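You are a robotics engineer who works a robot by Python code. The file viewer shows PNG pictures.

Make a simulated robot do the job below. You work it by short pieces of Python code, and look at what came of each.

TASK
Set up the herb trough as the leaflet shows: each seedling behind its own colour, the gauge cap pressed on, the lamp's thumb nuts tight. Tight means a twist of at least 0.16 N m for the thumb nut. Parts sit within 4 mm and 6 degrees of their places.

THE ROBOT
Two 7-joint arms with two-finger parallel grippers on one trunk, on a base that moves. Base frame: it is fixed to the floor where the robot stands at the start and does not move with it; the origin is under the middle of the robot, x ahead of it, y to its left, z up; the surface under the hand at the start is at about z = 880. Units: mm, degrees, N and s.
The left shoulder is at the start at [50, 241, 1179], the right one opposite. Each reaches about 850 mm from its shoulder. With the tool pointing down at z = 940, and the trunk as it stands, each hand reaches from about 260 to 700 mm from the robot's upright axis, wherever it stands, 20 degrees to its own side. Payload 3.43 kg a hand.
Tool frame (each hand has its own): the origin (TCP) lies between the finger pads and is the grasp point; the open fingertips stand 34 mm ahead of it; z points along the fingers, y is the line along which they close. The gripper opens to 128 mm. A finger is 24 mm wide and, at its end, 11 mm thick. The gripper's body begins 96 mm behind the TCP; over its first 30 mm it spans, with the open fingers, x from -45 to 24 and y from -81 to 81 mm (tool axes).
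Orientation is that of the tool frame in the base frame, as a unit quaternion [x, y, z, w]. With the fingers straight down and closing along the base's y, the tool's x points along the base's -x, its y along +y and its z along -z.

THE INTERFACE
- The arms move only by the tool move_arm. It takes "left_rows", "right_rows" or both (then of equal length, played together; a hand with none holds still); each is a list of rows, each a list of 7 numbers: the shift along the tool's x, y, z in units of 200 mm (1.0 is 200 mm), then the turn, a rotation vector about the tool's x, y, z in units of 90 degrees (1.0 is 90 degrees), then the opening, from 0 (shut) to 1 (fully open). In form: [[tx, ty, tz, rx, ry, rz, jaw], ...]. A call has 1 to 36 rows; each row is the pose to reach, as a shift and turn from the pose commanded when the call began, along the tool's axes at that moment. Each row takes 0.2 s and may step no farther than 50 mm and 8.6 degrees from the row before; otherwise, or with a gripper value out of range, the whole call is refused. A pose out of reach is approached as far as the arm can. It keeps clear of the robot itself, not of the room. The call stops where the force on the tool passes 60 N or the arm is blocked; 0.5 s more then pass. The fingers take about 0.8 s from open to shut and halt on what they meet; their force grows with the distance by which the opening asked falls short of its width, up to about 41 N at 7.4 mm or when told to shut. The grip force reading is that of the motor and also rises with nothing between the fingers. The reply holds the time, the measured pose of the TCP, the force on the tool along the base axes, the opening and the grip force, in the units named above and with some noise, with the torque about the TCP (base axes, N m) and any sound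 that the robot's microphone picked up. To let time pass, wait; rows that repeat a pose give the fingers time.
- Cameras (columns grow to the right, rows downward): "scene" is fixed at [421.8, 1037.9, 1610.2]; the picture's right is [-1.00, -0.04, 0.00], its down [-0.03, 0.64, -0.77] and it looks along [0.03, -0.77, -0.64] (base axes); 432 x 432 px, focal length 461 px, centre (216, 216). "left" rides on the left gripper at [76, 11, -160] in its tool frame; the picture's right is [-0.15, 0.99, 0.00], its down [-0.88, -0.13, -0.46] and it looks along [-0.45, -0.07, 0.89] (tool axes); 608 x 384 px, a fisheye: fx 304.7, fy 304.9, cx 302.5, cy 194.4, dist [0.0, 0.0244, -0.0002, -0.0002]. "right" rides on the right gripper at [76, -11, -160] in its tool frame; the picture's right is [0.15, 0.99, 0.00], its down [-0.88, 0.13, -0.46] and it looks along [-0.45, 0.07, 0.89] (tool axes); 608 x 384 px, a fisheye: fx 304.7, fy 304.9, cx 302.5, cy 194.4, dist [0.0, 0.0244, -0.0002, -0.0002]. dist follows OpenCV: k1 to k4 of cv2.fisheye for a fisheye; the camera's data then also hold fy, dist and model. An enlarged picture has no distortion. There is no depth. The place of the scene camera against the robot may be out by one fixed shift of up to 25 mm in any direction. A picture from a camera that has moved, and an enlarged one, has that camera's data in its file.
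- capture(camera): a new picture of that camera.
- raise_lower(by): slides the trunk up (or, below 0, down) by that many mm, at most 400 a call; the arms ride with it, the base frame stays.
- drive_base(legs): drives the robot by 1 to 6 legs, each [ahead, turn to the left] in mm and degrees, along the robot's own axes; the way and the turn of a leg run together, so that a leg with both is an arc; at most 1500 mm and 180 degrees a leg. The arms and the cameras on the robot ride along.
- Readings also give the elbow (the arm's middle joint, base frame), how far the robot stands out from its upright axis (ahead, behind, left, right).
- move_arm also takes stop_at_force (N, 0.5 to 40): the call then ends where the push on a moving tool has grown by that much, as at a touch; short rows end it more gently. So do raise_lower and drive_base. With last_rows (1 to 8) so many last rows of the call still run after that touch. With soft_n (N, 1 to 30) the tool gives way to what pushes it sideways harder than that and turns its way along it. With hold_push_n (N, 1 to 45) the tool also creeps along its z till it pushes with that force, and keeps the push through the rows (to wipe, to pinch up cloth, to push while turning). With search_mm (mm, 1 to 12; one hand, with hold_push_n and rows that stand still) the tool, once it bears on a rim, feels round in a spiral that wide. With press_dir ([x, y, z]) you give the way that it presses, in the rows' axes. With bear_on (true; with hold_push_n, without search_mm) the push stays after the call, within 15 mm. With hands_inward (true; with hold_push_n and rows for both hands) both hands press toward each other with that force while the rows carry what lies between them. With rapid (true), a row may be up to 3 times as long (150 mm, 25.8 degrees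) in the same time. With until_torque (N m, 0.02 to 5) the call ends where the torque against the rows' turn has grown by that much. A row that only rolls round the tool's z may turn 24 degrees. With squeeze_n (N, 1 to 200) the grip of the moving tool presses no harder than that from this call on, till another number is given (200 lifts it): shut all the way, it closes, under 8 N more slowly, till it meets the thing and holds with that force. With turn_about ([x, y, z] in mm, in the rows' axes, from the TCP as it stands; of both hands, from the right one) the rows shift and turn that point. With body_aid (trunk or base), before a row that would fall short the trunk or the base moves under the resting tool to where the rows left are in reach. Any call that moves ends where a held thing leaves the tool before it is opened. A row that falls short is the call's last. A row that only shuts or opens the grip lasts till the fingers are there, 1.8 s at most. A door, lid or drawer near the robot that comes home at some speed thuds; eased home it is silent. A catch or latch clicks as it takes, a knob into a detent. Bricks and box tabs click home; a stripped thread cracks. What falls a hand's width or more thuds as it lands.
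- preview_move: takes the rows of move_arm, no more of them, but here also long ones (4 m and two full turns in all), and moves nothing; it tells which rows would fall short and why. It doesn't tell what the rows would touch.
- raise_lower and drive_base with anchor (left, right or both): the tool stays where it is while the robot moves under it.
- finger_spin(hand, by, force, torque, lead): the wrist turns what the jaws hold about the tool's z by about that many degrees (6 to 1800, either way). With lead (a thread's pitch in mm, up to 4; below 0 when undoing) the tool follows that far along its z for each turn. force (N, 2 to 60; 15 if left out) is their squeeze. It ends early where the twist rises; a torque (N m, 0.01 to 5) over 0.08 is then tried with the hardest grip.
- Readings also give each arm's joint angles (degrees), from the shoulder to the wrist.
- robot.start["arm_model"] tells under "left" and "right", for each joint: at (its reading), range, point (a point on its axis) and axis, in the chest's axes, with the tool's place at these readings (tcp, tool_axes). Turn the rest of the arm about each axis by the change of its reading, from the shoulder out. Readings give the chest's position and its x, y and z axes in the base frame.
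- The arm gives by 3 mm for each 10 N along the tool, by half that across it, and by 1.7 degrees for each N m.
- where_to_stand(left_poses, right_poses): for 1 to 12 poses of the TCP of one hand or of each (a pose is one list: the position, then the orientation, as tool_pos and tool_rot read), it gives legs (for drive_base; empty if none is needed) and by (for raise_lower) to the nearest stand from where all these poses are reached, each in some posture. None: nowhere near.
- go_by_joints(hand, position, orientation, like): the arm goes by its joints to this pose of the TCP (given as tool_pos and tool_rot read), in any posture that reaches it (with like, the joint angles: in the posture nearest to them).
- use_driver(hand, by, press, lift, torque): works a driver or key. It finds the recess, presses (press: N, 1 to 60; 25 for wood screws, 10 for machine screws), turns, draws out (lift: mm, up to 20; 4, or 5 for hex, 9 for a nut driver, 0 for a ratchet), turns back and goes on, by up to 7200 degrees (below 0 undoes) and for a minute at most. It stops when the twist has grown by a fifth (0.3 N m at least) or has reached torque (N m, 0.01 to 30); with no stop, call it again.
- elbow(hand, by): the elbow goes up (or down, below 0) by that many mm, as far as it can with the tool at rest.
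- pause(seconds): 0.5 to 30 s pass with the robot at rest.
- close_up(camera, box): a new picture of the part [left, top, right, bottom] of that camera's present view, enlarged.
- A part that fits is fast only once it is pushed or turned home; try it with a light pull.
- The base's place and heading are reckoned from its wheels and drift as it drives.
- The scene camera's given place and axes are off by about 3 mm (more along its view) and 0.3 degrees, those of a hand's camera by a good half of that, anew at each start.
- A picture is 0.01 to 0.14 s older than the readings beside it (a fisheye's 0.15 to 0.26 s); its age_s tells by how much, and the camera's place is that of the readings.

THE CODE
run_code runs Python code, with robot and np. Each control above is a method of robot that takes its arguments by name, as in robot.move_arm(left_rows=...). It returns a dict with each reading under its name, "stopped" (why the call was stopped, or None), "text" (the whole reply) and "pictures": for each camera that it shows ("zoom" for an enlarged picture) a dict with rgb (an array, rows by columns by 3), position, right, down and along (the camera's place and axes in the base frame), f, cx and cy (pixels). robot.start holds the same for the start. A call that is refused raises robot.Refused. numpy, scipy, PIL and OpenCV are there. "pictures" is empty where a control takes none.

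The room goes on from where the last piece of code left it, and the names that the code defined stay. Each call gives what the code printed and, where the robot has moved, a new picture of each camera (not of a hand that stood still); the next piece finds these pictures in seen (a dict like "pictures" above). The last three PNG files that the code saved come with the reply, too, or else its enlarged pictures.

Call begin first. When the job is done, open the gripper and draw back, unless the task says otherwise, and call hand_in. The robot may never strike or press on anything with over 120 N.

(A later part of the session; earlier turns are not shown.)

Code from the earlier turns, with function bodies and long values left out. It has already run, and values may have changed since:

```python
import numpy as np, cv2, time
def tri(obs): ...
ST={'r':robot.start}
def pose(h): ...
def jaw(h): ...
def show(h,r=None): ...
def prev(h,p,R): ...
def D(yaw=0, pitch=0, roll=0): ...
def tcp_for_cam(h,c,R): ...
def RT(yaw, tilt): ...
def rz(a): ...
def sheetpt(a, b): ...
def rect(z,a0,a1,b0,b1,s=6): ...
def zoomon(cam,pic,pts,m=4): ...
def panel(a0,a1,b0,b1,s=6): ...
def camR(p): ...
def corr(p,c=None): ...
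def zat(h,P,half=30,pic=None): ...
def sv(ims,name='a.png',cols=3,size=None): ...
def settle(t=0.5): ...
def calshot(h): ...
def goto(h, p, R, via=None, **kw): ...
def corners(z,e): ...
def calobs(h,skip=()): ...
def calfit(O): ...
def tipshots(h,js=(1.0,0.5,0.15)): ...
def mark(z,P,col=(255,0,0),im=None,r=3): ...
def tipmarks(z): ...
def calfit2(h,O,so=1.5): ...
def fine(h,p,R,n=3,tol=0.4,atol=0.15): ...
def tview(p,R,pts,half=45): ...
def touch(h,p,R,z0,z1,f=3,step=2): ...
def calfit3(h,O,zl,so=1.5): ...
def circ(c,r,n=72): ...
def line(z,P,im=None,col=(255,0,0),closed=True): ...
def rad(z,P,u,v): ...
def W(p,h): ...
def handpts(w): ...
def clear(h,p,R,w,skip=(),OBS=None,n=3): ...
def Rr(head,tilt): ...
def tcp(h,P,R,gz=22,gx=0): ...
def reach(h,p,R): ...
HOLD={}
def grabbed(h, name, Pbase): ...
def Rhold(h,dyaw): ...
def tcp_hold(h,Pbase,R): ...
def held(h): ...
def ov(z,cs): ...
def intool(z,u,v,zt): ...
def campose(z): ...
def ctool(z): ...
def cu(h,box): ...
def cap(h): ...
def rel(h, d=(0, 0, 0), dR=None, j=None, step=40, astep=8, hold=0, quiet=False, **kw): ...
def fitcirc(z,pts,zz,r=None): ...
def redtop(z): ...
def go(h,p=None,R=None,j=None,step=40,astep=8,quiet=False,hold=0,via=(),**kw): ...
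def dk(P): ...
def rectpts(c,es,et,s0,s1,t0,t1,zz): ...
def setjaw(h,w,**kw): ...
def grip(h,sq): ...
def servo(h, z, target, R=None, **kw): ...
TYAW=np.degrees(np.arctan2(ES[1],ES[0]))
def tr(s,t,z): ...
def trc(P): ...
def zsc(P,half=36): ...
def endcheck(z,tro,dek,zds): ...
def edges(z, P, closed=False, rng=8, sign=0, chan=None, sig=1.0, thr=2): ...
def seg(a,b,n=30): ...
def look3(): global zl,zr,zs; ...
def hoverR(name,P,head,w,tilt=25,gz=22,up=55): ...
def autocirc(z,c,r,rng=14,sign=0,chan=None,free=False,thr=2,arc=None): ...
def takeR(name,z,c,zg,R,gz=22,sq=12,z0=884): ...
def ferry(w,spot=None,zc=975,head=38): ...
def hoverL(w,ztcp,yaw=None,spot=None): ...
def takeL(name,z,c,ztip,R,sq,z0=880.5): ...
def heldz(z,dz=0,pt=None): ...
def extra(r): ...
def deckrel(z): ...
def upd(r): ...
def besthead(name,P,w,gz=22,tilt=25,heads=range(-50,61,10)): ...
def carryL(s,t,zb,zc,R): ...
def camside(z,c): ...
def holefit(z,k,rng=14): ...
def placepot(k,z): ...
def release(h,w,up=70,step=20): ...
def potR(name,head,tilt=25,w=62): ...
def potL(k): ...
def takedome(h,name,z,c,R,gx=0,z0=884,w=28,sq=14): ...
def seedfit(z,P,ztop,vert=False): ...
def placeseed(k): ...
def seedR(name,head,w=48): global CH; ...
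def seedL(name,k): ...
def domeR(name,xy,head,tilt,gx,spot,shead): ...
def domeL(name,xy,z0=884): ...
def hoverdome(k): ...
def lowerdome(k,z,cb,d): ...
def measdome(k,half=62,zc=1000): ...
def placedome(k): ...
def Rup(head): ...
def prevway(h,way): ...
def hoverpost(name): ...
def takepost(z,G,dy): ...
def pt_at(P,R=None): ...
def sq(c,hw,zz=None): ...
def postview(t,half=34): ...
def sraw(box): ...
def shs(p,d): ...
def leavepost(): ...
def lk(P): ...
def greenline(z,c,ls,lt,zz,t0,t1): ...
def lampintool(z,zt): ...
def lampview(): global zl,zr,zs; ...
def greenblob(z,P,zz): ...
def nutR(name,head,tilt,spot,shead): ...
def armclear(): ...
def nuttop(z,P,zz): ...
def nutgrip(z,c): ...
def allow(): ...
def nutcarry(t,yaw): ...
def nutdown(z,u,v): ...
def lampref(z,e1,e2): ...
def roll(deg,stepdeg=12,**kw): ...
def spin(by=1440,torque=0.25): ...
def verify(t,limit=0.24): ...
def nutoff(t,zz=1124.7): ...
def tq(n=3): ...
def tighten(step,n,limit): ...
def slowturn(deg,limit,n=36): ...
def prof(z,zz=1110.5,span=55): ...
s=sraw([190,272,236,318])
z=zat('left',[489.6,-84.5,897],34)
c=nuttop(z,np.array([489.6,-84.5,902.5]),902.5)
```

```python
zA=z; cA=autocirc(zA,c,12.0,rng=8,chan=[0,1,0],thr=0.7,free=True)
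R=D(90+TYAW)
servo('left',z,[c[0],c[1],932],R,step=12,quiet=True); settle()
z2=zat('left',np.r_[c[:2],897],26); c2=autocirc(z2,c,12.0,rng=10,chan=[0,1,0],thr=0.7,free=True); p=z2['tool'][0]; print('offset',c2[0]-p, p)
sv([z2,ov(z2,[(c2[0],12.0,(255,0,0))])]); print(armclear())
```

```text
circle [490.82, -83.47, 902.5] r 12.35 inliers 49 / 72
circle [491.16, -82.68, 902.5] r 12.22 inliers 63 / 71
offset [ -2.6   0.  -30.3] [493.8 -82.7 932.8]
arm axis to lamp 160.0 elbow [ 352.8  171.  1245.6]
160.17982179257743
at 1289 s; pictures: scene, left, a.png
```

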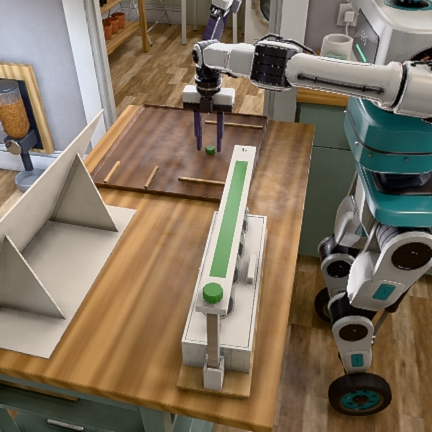

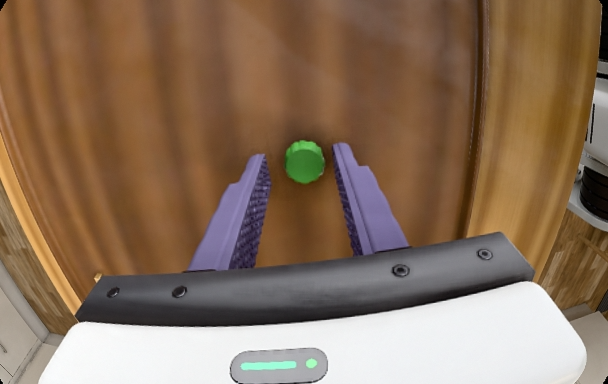

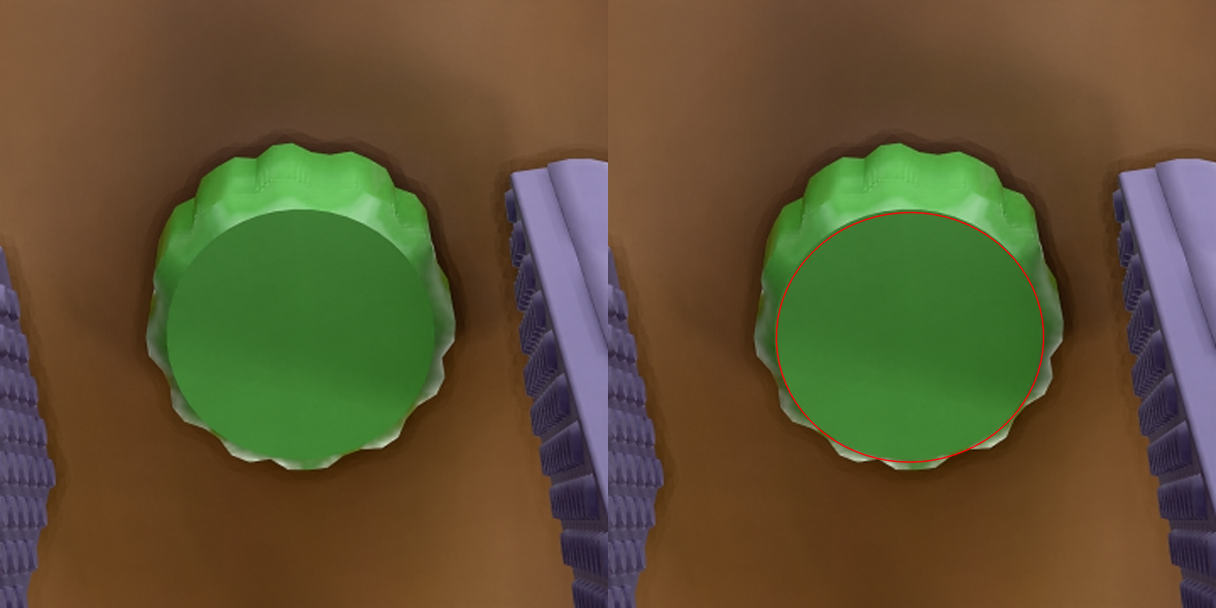

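```python
d=c2[0]-p
rel('left',[d[0],d[1],0],hold=1,quiet=True)
r=rel('left',[0,0,-18],step=1.5,stop_at_force=2.5,quiet=True); print('floor',pose('left')[0][2]-34,bool(r['stopped'])); assert r['stopped']
rel('left',[0,0,3.5],hold=1,quiet=True); settle()
z3=zat('left',np.r_[c[:2],897],26); p,R3=z3['tool']; c3=autocirc(z3,c2[0],12.2,rng=8,chan=[0,1,0],thr=0.7,free=True); print('in tool',R3.inv().apply(c3[0]-p).round(2).tolist(),p)
sv([z3,ov(z3,[(c3[0],12.2,(255,0,0))])])
```

```text
floor 884.5 True
circle [490.82, -83.45, 902.5] r 12.14 inliers 57 / 71
in tool [-0.18, -0.45, 18.35] [490.4 -83.6 920.9]
at 1293 s; pictures: scene, left, a.png
```

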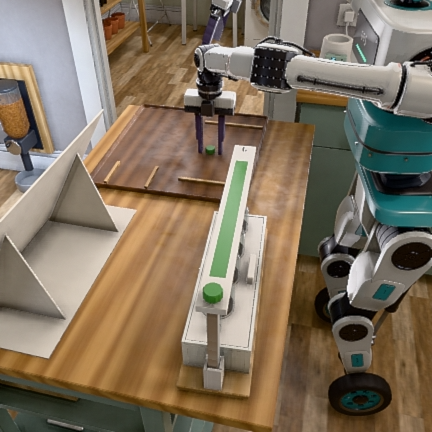

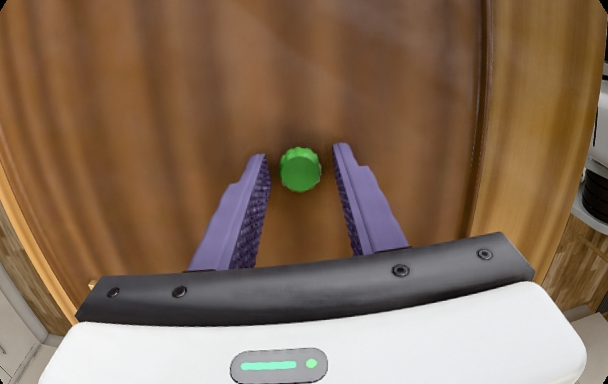

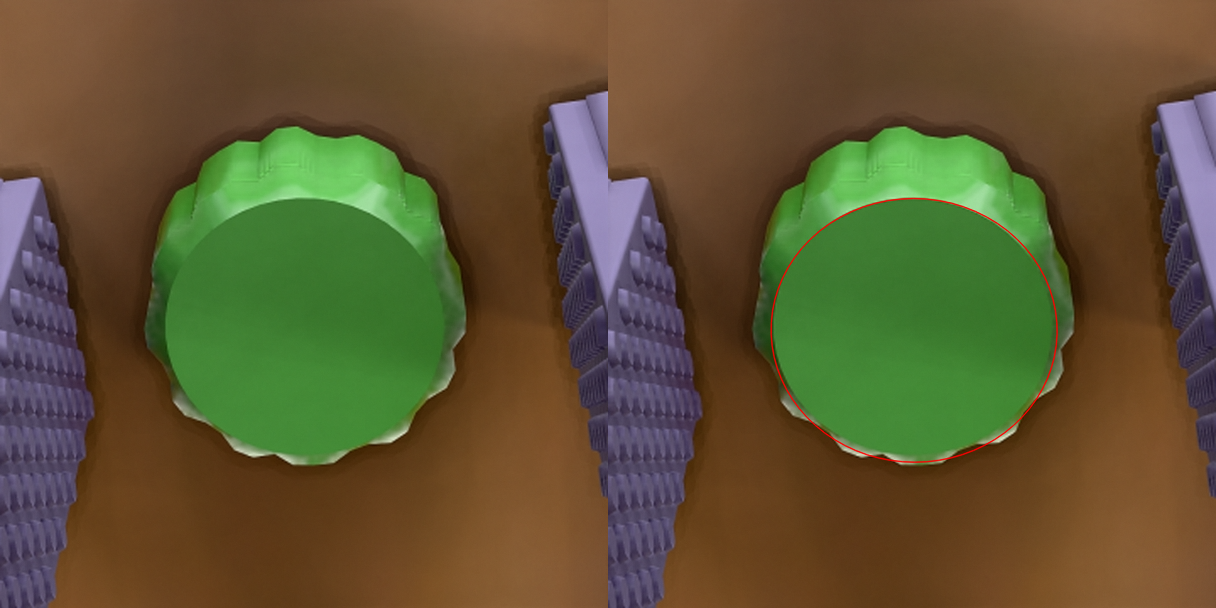

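```python
rel('left',[0,0,1.0],hold=1,quiet=True)
grip('left',20)
z3=zat('left',np.r_[c[:2],897],26); p,R3=z3['tool']; c3=autocirc(z3,c2[0],12.2,rng=8,chan=[0,1,0],thr=0.7,free=True); it=R3.inv().apply(c3[0]-p); print('in tool',it.round(2).tolist(),p,'tool z',R3.apply([0,0,1]).round(4).tolist())
HOLD['left']=dict(name='nut',pt=np.array([it[0],it[1],it[2]+18.3]),R=D(90+TYAW))
rel('left',[0,0,40],step=8); settle()
z4=zat('left',held('left')+np.array([0,0,12]),26); p,R4=z4['tool']; top=p+R4.apply(it); c4=autocirc(z4,top,12.2,rng=8,chan=[0,1,0],thr=0.7,free=True); print('in tool',R4.inv().apply(c4[0]-p).round(2).tolist())
sv([ov(z3,[(c3[0],12.2,(255,0,0))]),ov(z4,[(c4[0],12.2,(255,0,0))])])
```

```text
left t 1295.1 pos [490.4 -82.9 922.4] z [-0.0, -0.003, -1.0] y [-0.993, 0.119, -0.0] F [0.2, 0.5, 0.1] T [-0.01, -0.02, 0.05] w 26.9 gf 19.2 stop: None
circle [490.26, -82.9, 902.5] r 12.28 inliers 66 / 72
in tool [-1.03, -0.13, 21.19] [490.  -83.9 923.7] tool z [-0.0013, -0.0012, -1.0]
left t 1296.6 pos [491.  -83.3 964.4] z [-0.0, -0.003, -1.0] y [-0.993, 0.119, -0.0] F [0.8, 0.3, -0.6] T [-0.05, 0.04, 0.01] w 26.9 gf 19.0 stop: None
circle [491.52, -80.83, 943.43] r 12.06 inliers 63 / 72
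in tool [-0.74, -0.07, 21.19]
at 1297 s; pictures: scene, left, a.png
```

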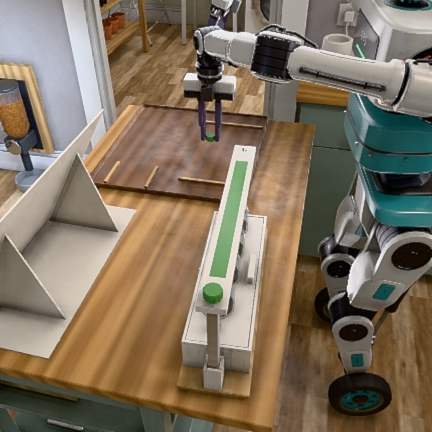

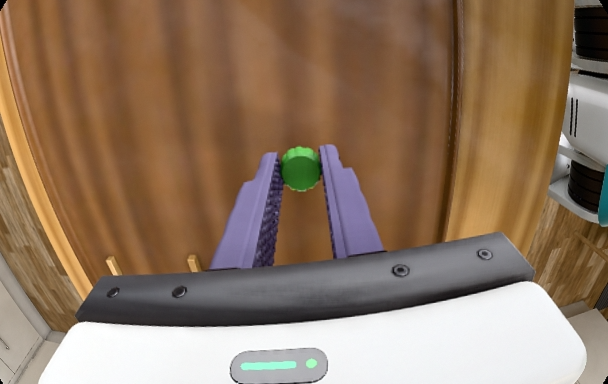

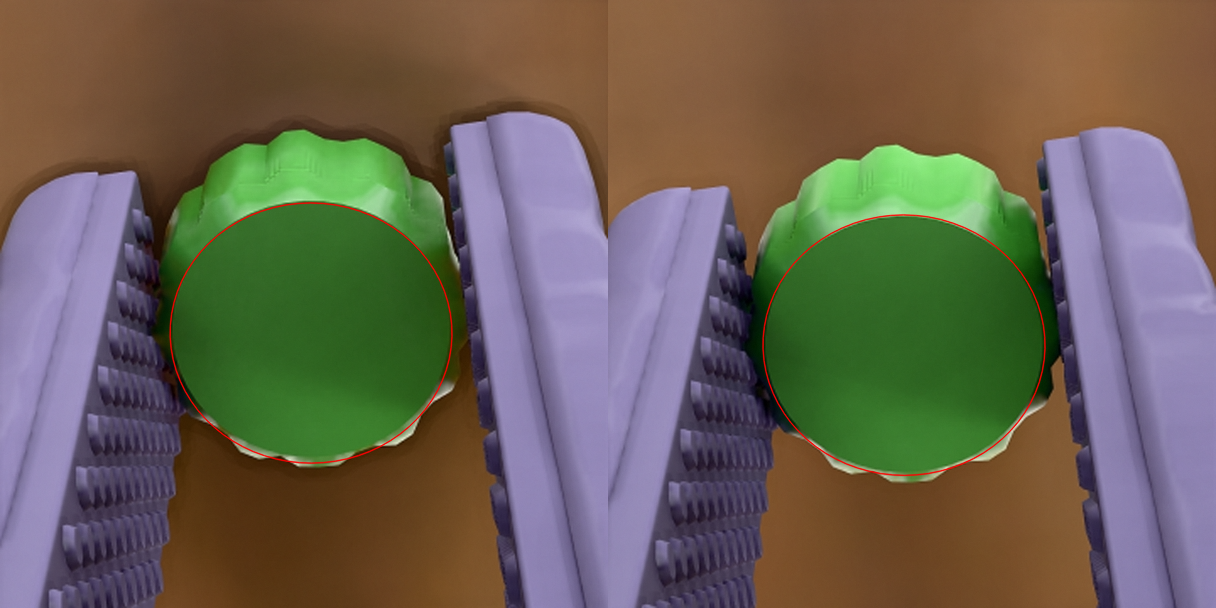

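```python
HOLD['left']['pt']=np.array([-0.3,-0.1,38.0])
z=nutcarry(-187,250); print(ST['r']['left_joint angles'],pose('left')[0])
```

```text
(["left joints allow a turn about the tool's z of: [110.0, -230.0]"], [126.9, 59.1, -98.7, 98.1, -67.6, 110.2, -55.2])
left t 1308.2 pos [ 406.2  253.4 1199.5] z [0.0, 0.0, -1.0] y [0.938, -0.348, 0.0] F [0.4, 0.3, -0.8] T [-0.02, -0.03, -0.01] w 26.9 gf 19.2 stop: None
([], [138.1, 49.4, -112.9, 102.0, -57.7, 98.8, 118.5])
[   1.5 -187.5 1163.1]
[138.1, 49.4, -112.9, 102.0, -57.7, 98.8, 118.5] [ 406.3  253.4 1199.6]
at 1309 s; pictures: scene, left, a.png
```

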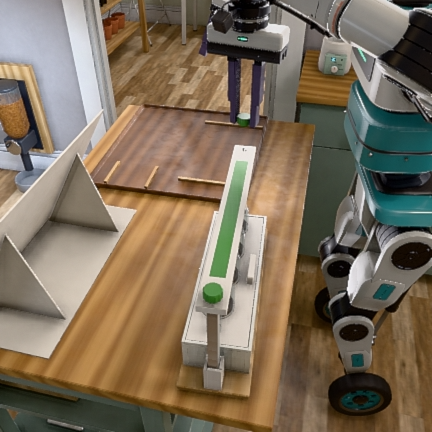

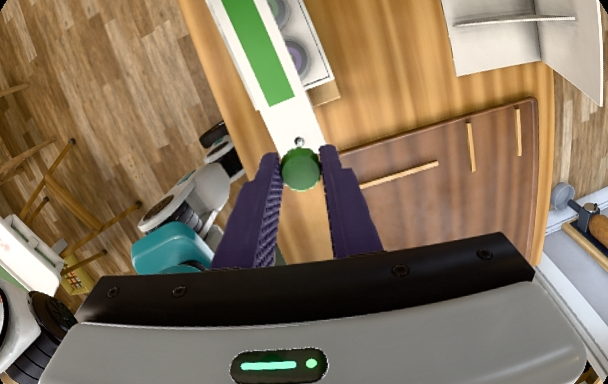

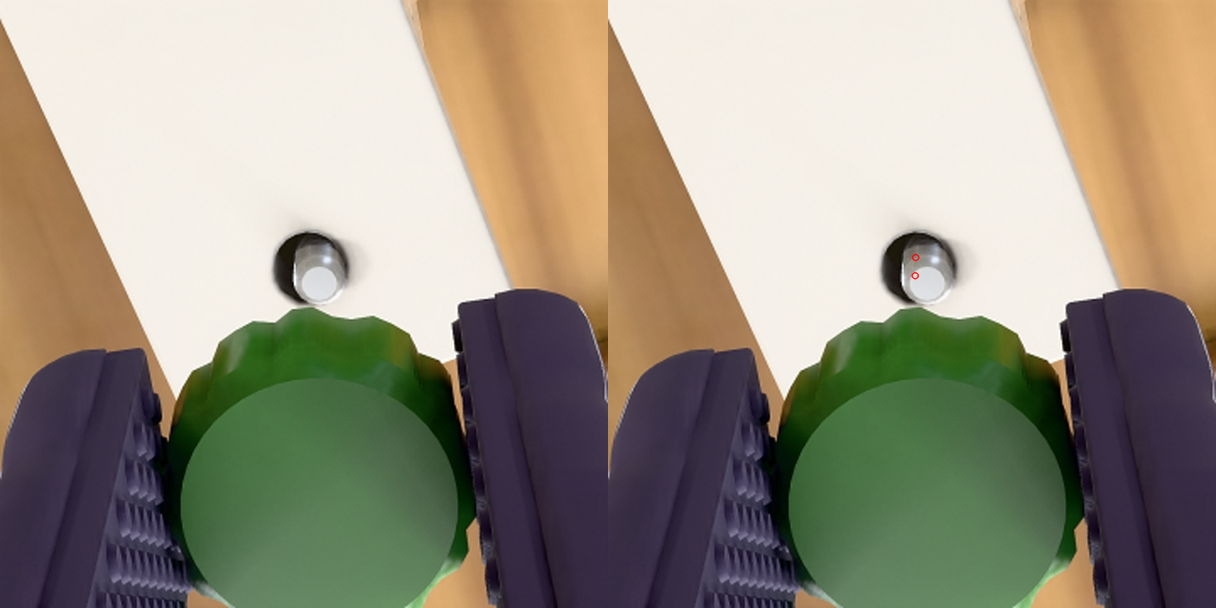

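```python
z2=nutdown(z,320,285)
s=sraw([222,130,266,174])
sv([z2,s])
```

```text
stud [   0.9 -188.5 1113. ] shift [ -0.7  -1.  -50.1]
left t 1313.9 pos [ 405.3  253.1 1148.1] z [-0.0, -0.003, -1.0] y [0.938, -0.345, 0.0] F [0.6, 1.0, 0.7] T [0.01, 0.02, 0.02] w 26.9 gf 19.8 stop: stopped in row 13 (left hand): the force on the tool changed by as much as was asked; the commanded pose now lies on the row's line, as far along as the tool got
nut bottom [   0.3 -187.  1110.1] [0.07, 0.17, -0.02]
at 1314 s; pictures: scene, left, a.png
```

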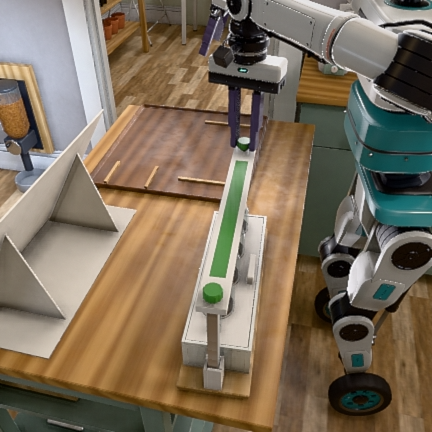

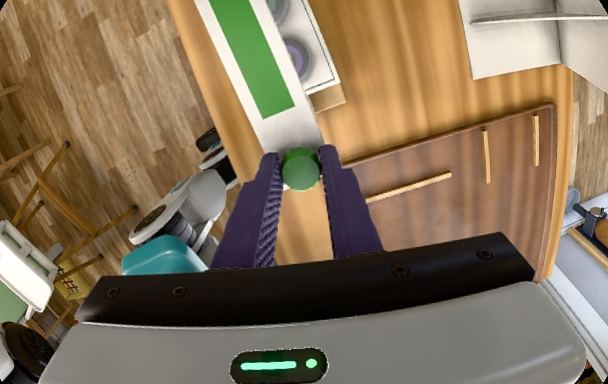

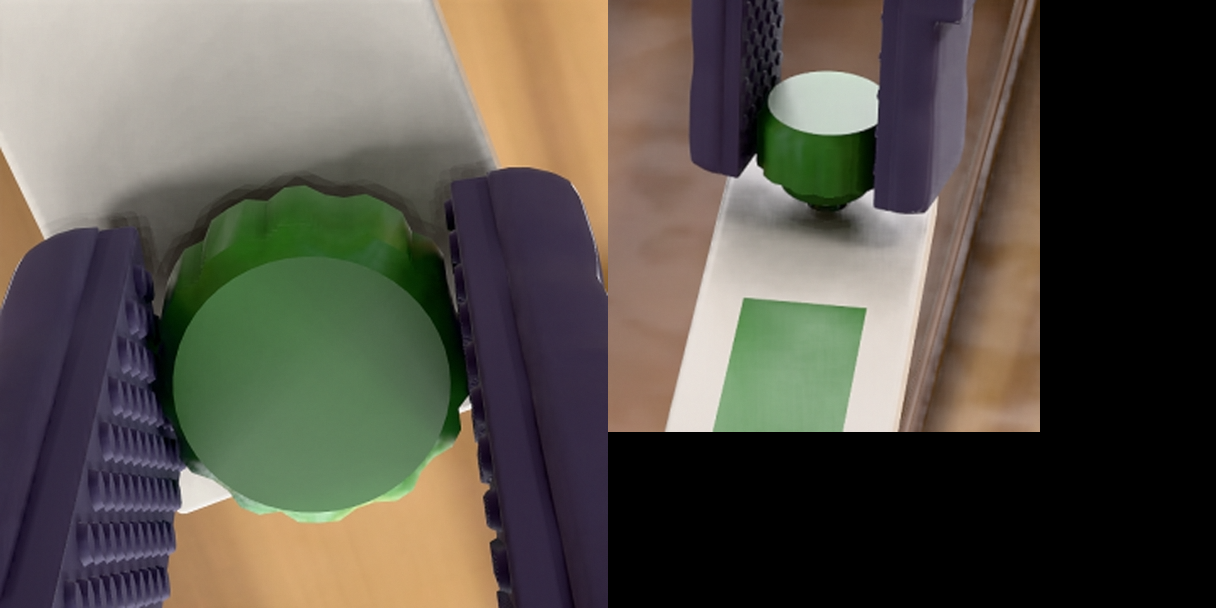

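```python
r=roll(270,hold_push_n=3,until_torque=0.25)
r=settle(); print(r['left_mean force'],trc(held('left')),r['left_joint angles'])
z2=zat('left',held('left'),34); s=sraw([222,130,266,174]); sv([z2,s])
```

```text
left t 1319.6 pos [ 406.   252.9 1146.5] z [0.002, -0.002, -1.0] y [0.35, 0.937, -0.002] F [0.0, -0.7, 2.8] T [-0.01, 0.02, 0.01] w 26.9 gf 18.8 stop: None
dz [ 0.6 -0.2 -1.6] [] (["left joints allow a turn about the tool's z of: [30.0, -320.0]"], [104.8, 54.3, -78.3, 108.4, -73.5, 109.1, -142.5])
[-0.16, -0.82, 3.13] [   1.4 -187.2 1108.5] [104.8, 54.2, -78.3, 108.4, -73.5, 109.1, -142.5]
at 1320 s; pictures: scene, left, a.png
```

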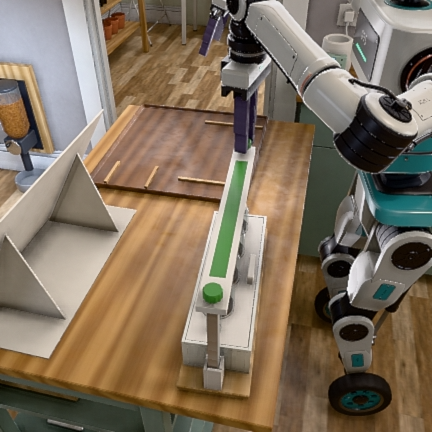

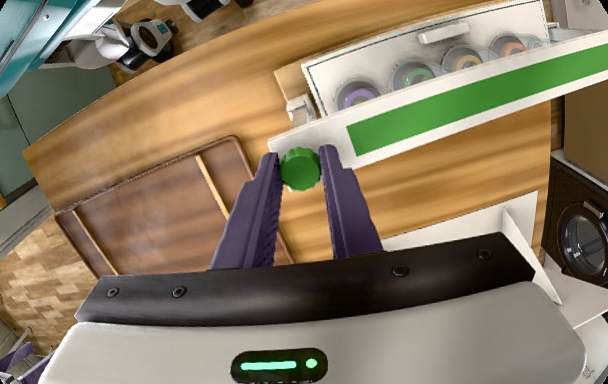

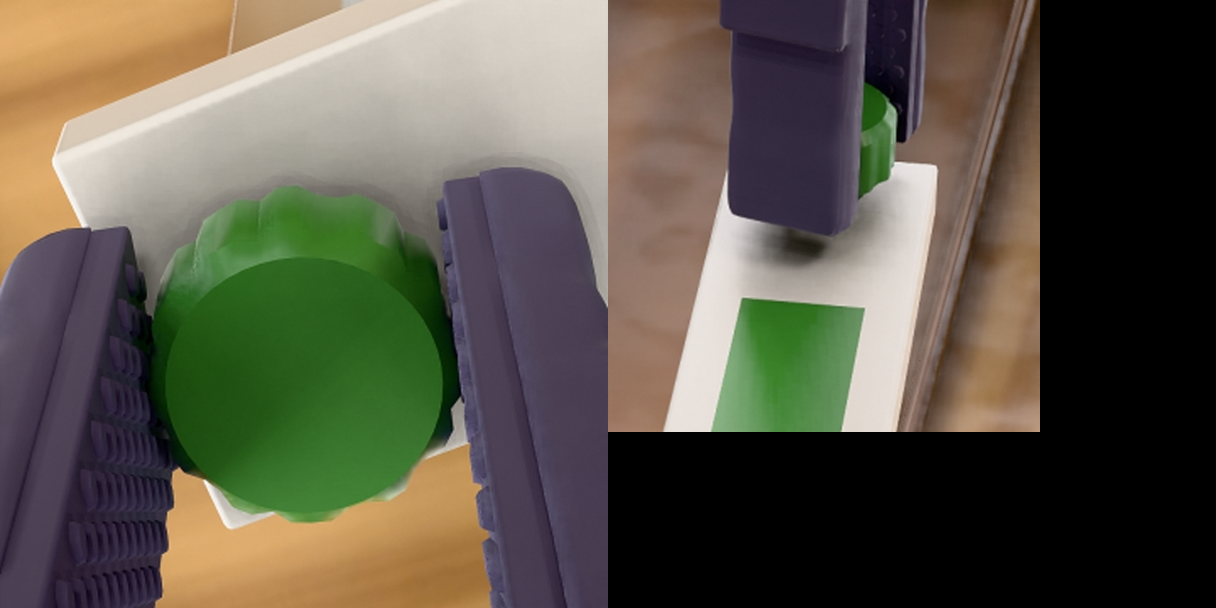

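```python
r=spin(1440,0.25); print(extra(r))
z2,dd=nutoff(-187,1125); s=sraw([222,130,266,174]); sv([z2,s]); print(pose('left')[0],jaw('left'))
```

```text
stopped: None
time_s: 1379.5
fingers rolled: 910.0
strokes: 6
[-0.1 -1.2 -2. ] [95.1, 52.5, -66.1, 108.6, -77.2, 115.0, -151.1]
[]
circle [405.86, 252.62, 1125.0] r 11.95 inliers 60 / 69
nut - tool [0.27, -0.24, -19.83] [   1.  -187.1 1125. ]
[ 405.8  251.6 1144.5] 42.2
at 1380 s; pictures: scene, left, a.png
```

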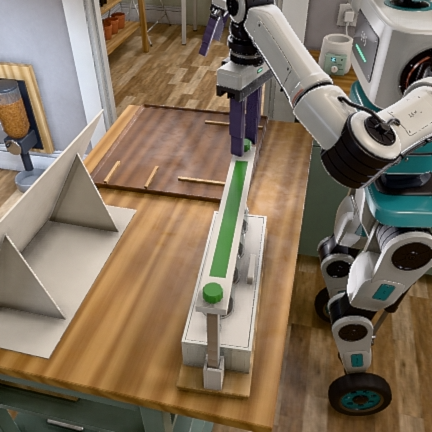

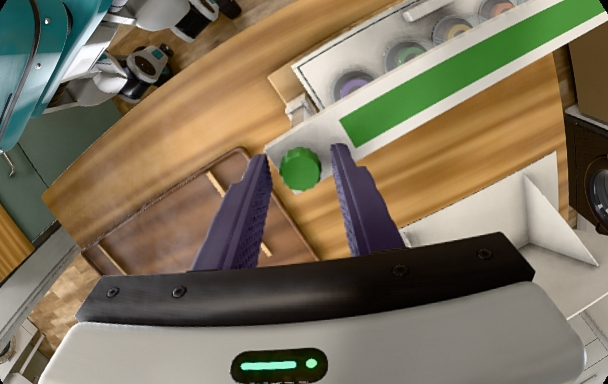

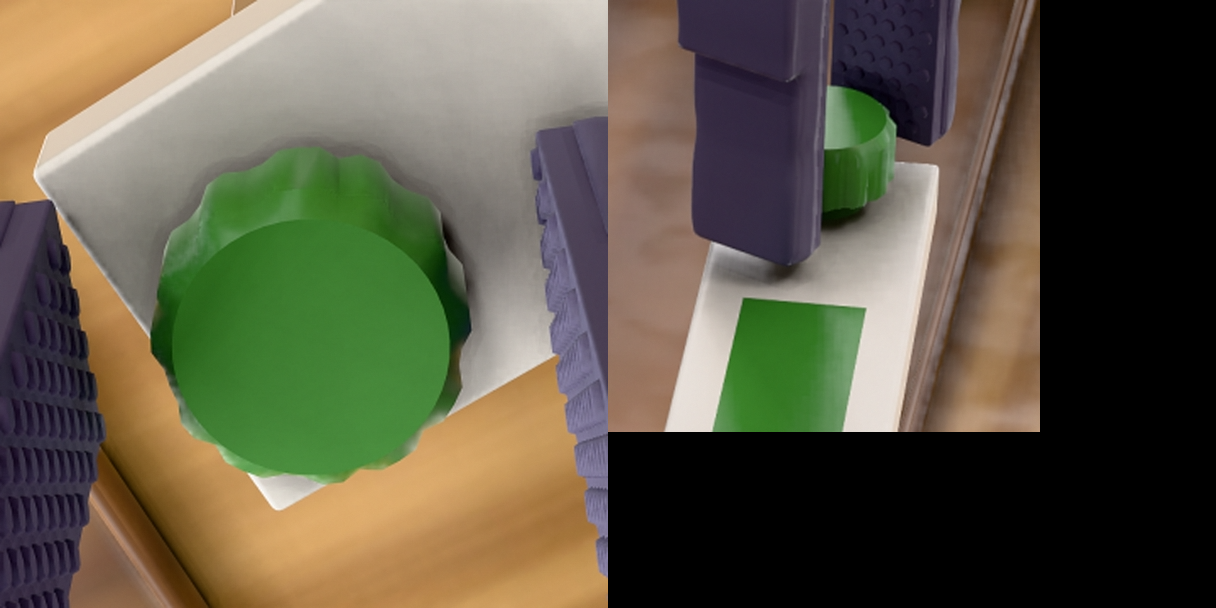

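```python
rel('left',[dd[0],dd[1],1.0],hold=1,quiet=True)
r=spin(900,0.25); print(extra(r))
z2,dd=nutoff(-187,1124.7); s=sraw([222,130,266,174]); sv([z2,s]); print(pose('left')[0],jaw('left'))
```

```text
stopped: the twist at the wrist rose to the torque asked for
time_s: 1426.4
fingers rolled: 401.0
strokes: 5
stopped: the twist at the wrist rose to the torque asked for
[ 0.2 -0.2 -2.7] [94.5, 52.2, -65.3, 108.6, -77.5, 115.6, -17.7]
['stopped: the twist at the wrist rose to the torque asked for']
circle [404.38, 252.04, 1124.7] r 11.86 inliers 64 / 72
nut - tool [0.2, -1.33, -19.79] [  -0.4 -187.8 1124.7]
[ 405.8  252.2 1143.7] 42.4
at 1426 s; pictures: scene, left, a.png
```

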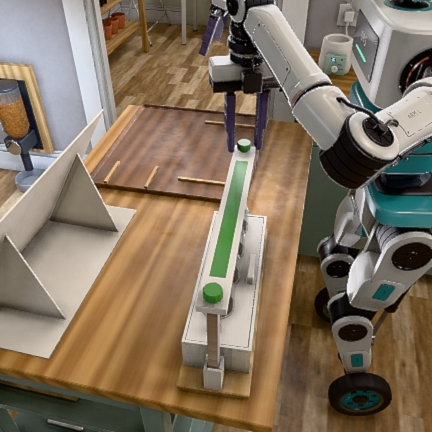

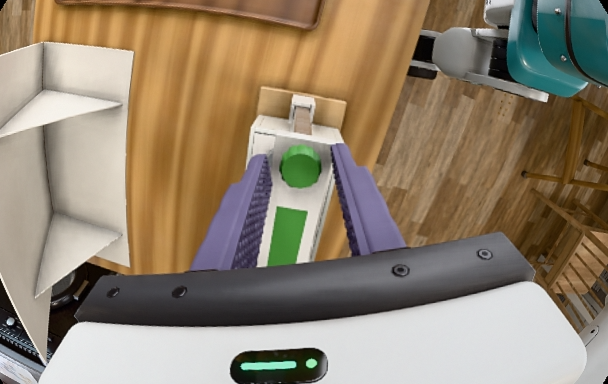

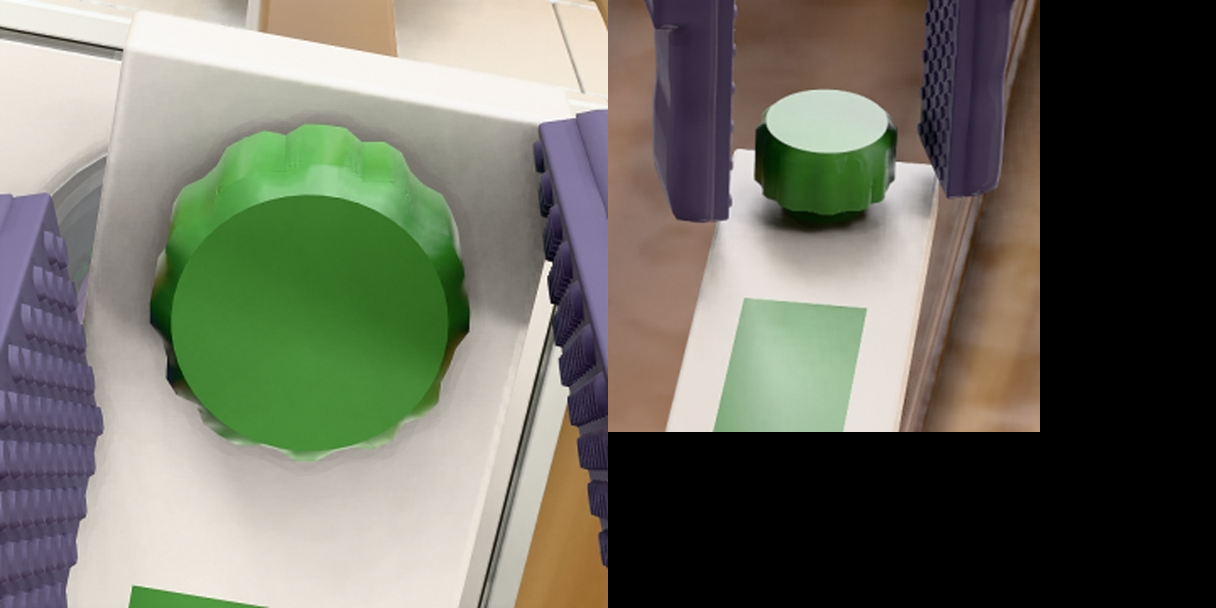

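```python
rel('left',[dd[0],dd[1]*0.8,1.5],hold=1,quiet=True)
zb=zat('left',tr(0,-187,1118),30); sb=sraw([232,134,256,158])
grip('left',200); print('rest torque',tq(),ST['r']['left_mean force'],ST['r']['left_joint angles'])
r=slowturn(14.4,0.26)
za=zat('left',tr(0,-187,1118),30); sa=sraw([232,134,256,158]); sv([zb,za,sb,sa],cols=2)
```

```text
left t 1428.6 pos [ 404.  251. 1147.] z [0.003, 0.0, -1.0] y [-0.976, -0.216, -0.003] F [-0.8, 0.6, 0.4] T [-0.03, 0.01, 0.04] w 26.4 gf 40.9 stop: None
rest torque 0.0033333333333333335 [0.44, 0.07, -0.3] [94.8, 51.9, -65.3, 108.4, -77.3, 115.9, -17.5]
start 0.017 yaw -1.5 end torque 0.03 [0.04, -0.02, 0.03, 0.0] [0.4, 1.0, -0.4] stopped in row 5 (left hand): the torque grew by the amount asked; the commanded pose is now the measured one
at 1435 s; pictures: scene, left, a.png
```

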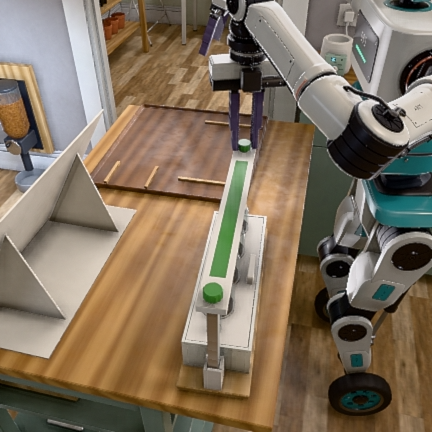

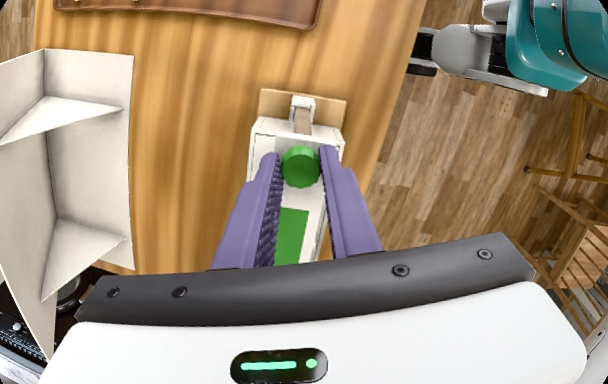

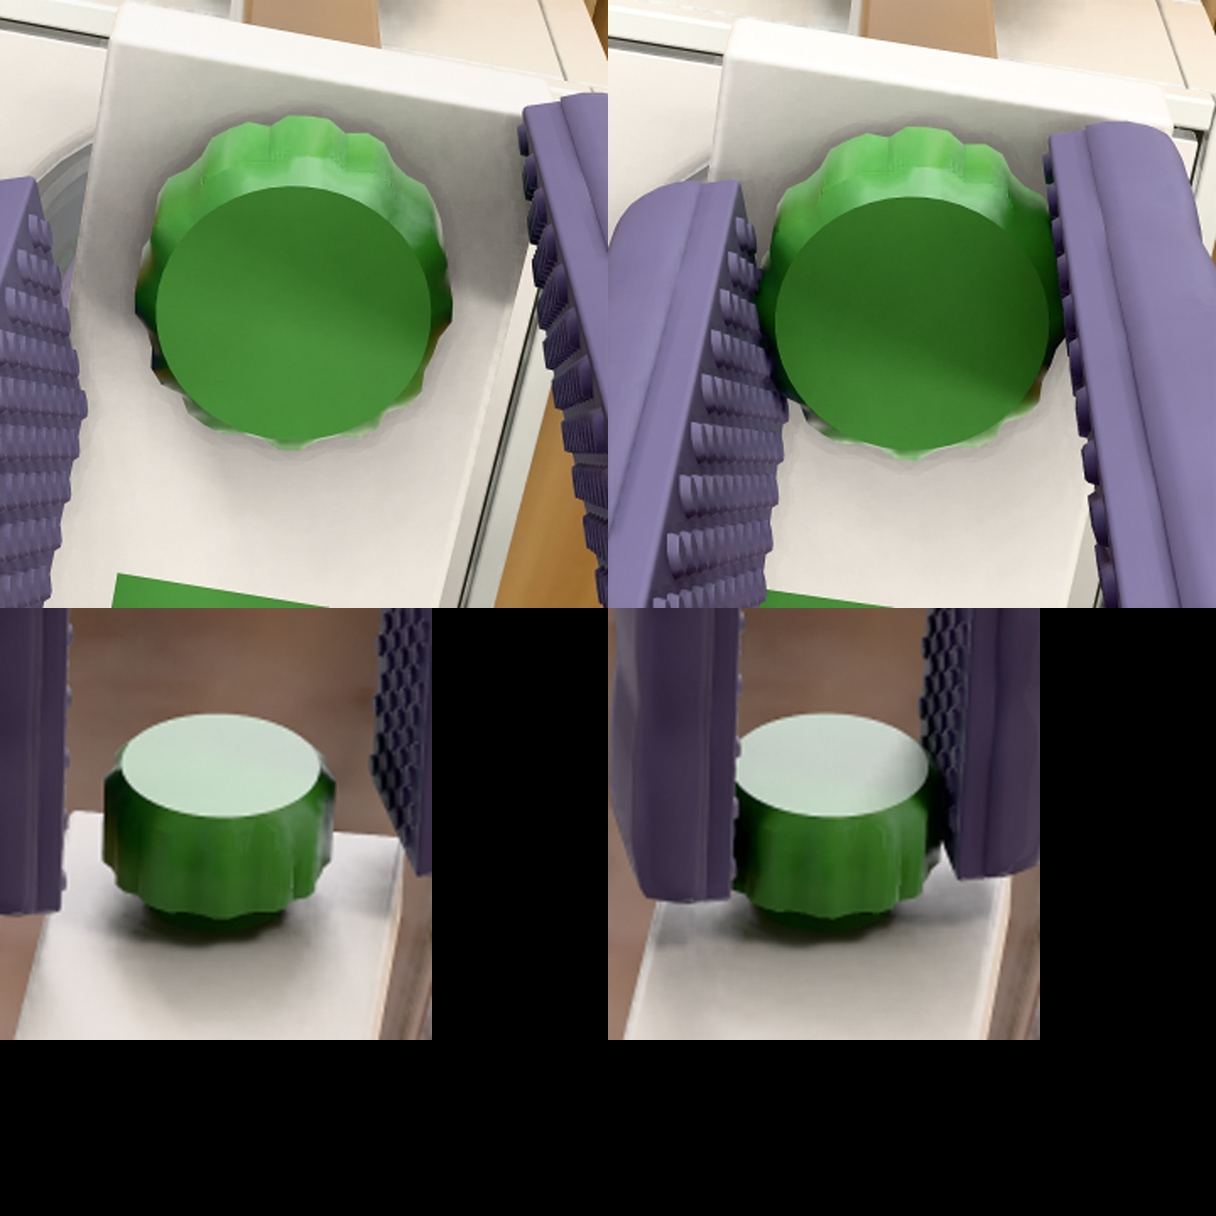

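```python
r=slowturn(21.6,0.33); print(extra(r))
za2=zat('left',tr(0,-187,1118),30); sa2=sraw([232,134,256,158]); sv([za,za2,sa,sa2],cols=2)
```

```text
start -0.01 yaw -21.3 end torque 0.29 [0.18, 0.12, 0.06, 0.08] [0.5, -0.1, -1.3] None
[]
at 1452 s; pictures: scene, left, a.png
```

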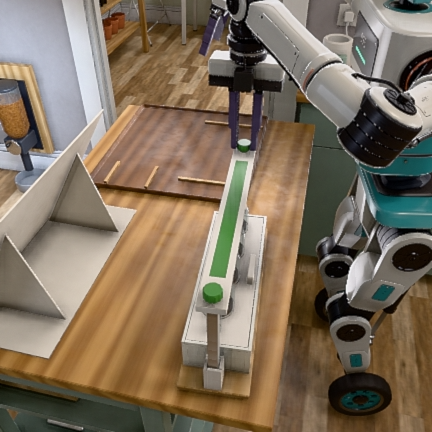

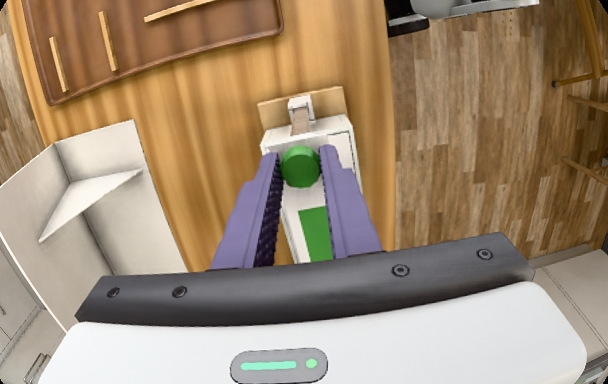

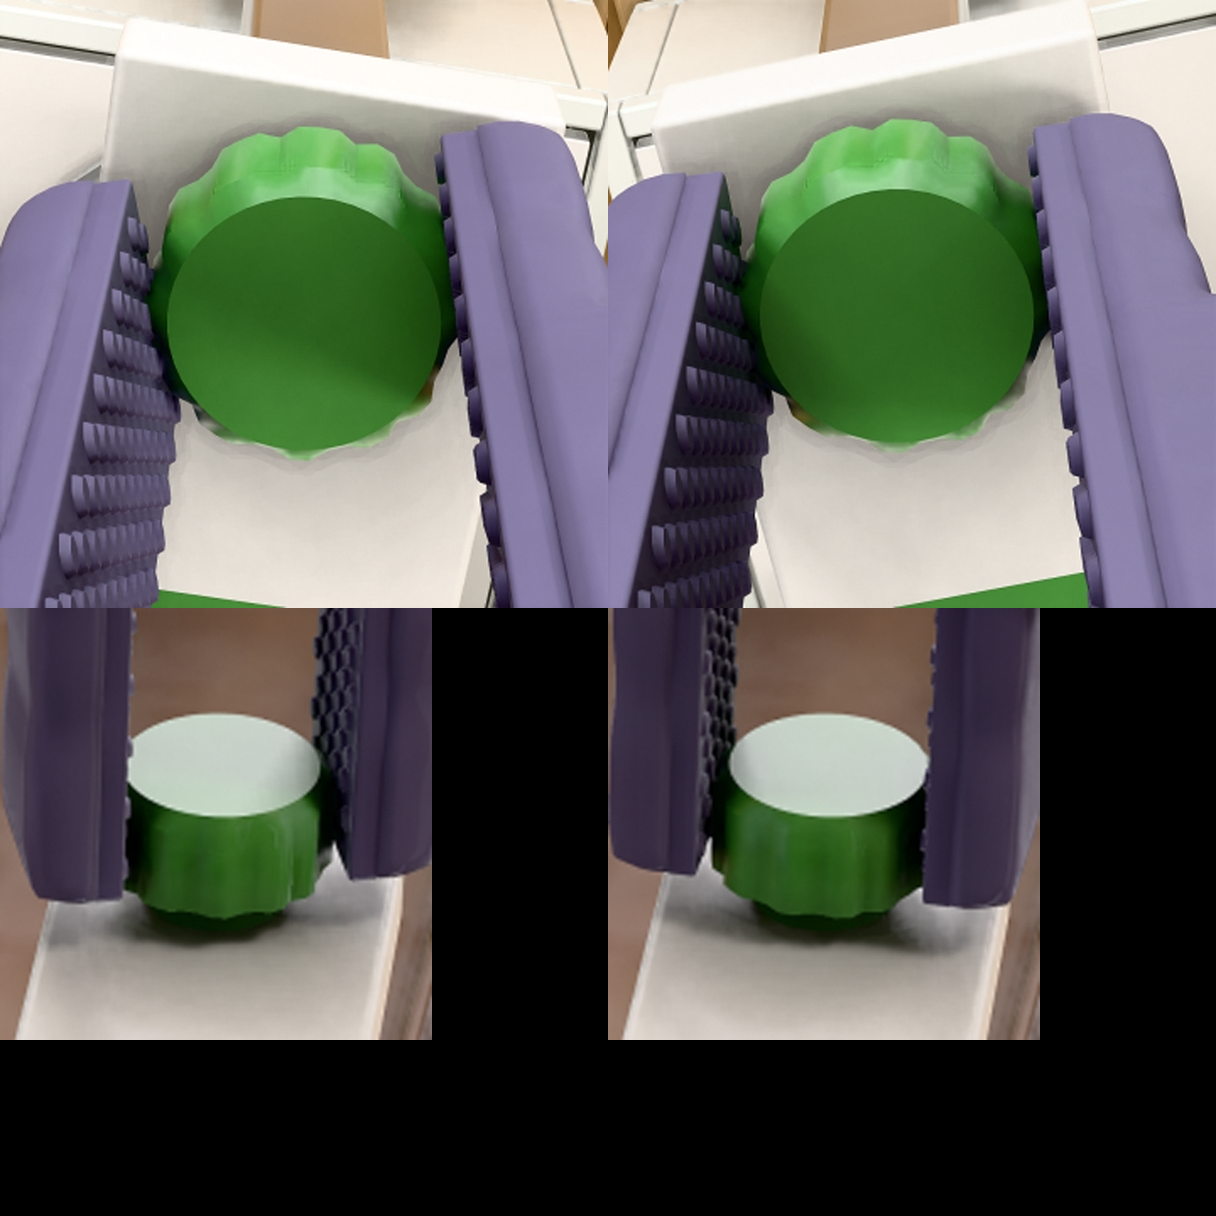

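```python
r=rel('left',j=44/128,hold=2,squeeze_n=200); setjaw('left',44)
HOLD['left']=None
rel('left',[0,0,20],step=6,quiet=True)
rel('left',[0,0,38],step=15); settle()
z=zat('left',tr(0,-187,1118),40)
s=sraw([232,134,256,158]); s2=sraw([200,280,226,306])
sv([z,s,s2])
print(ST['r']['left_joint angles'])
```

```text
left t 1452.5 pos [ 404.  251. 1147.] z [0.0, 0.0, -1.0] y [-0.983, 0.183, 0.0] F [0.6, 0.2, 0.4] T [0.0, 0.05, -0.02] w 44.4 gf 0.0 stop: None
jaw left 44.4
left t 1455.0 pos [ 404.9  252.2 1205.1] z [-0.001, 0.002, -1.0] y [-0.983, 0.182, 0.002] F [0.6, 0.4, -0.4] T [0.0, 0.0, 0.02] w 44.4 gf 0.0 stop: None
[124.2, 51.0, -93.2, 101.3, -63.5, 108.2, -46.5]
at 1455 s; pictures: scene, left, a.png
```

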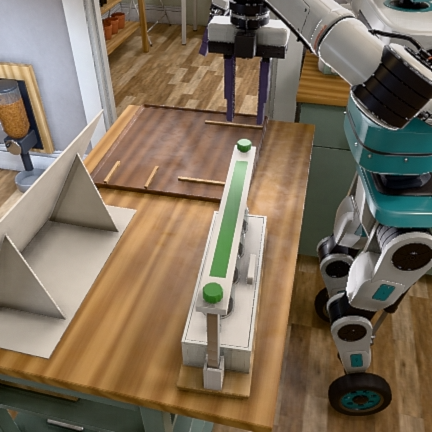

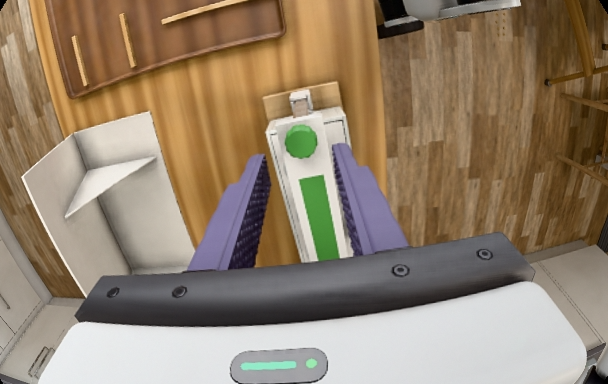

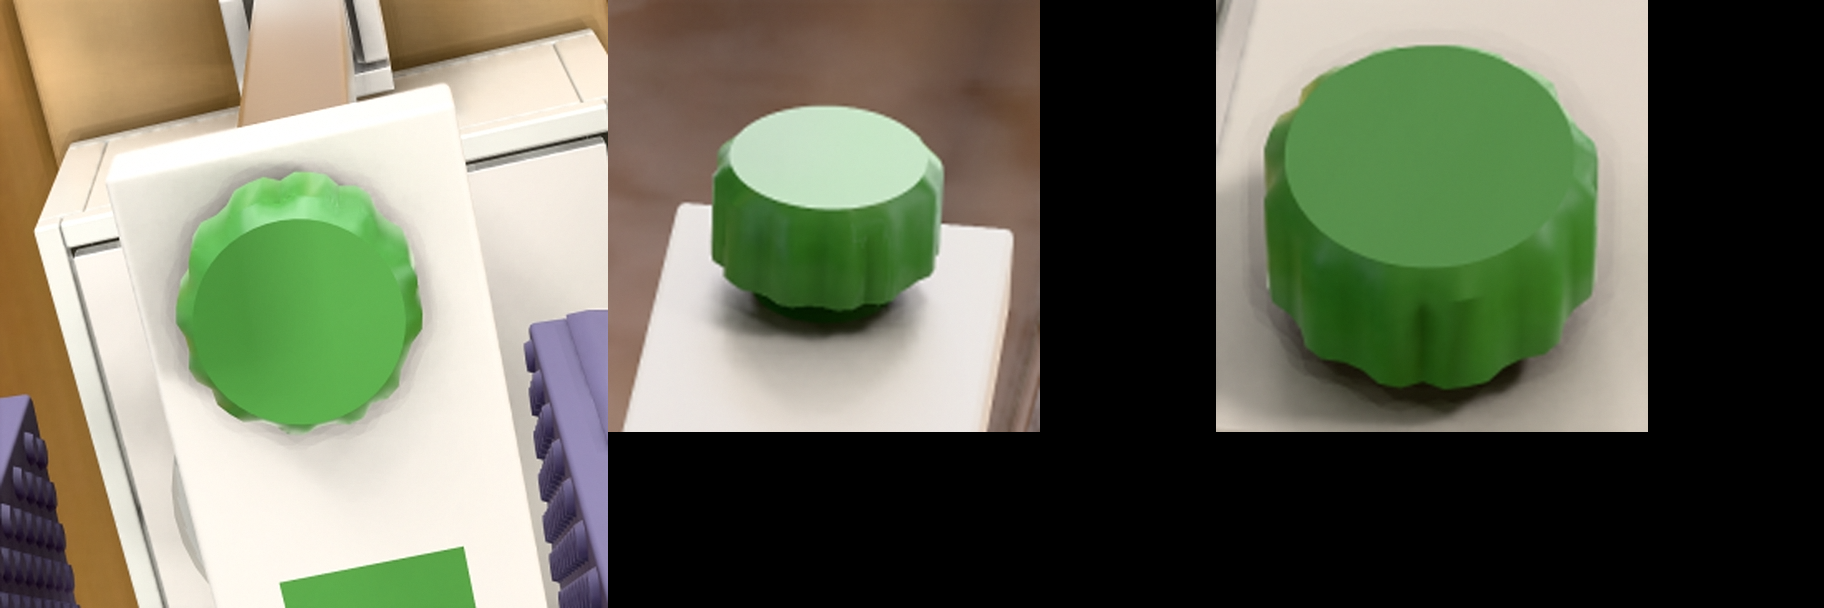

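```python
from PIL import Image
def crop(p,b,k=3):
    im=p['rgb'][b[1]:b[3],b[0]:b[2]].astype(float); im=np.clip(255*(im/255)**0.6,0,255).astype(np.uint8)
    return np.array(Image.fromarray(im).resize((im.shape[1]*k,im.shape[0]*k),Image.BICUBIC))
ims=[crop(p,(90,90,350,350),3) for p in (sb,sa,sa2,s)]
Image.fromarray(np.vstack([np.hstack(ims[:2]),np.hstack(ims[2:])])).save('cmp.png')
```

```text
at 1455 s; pictures: cmp.png
```

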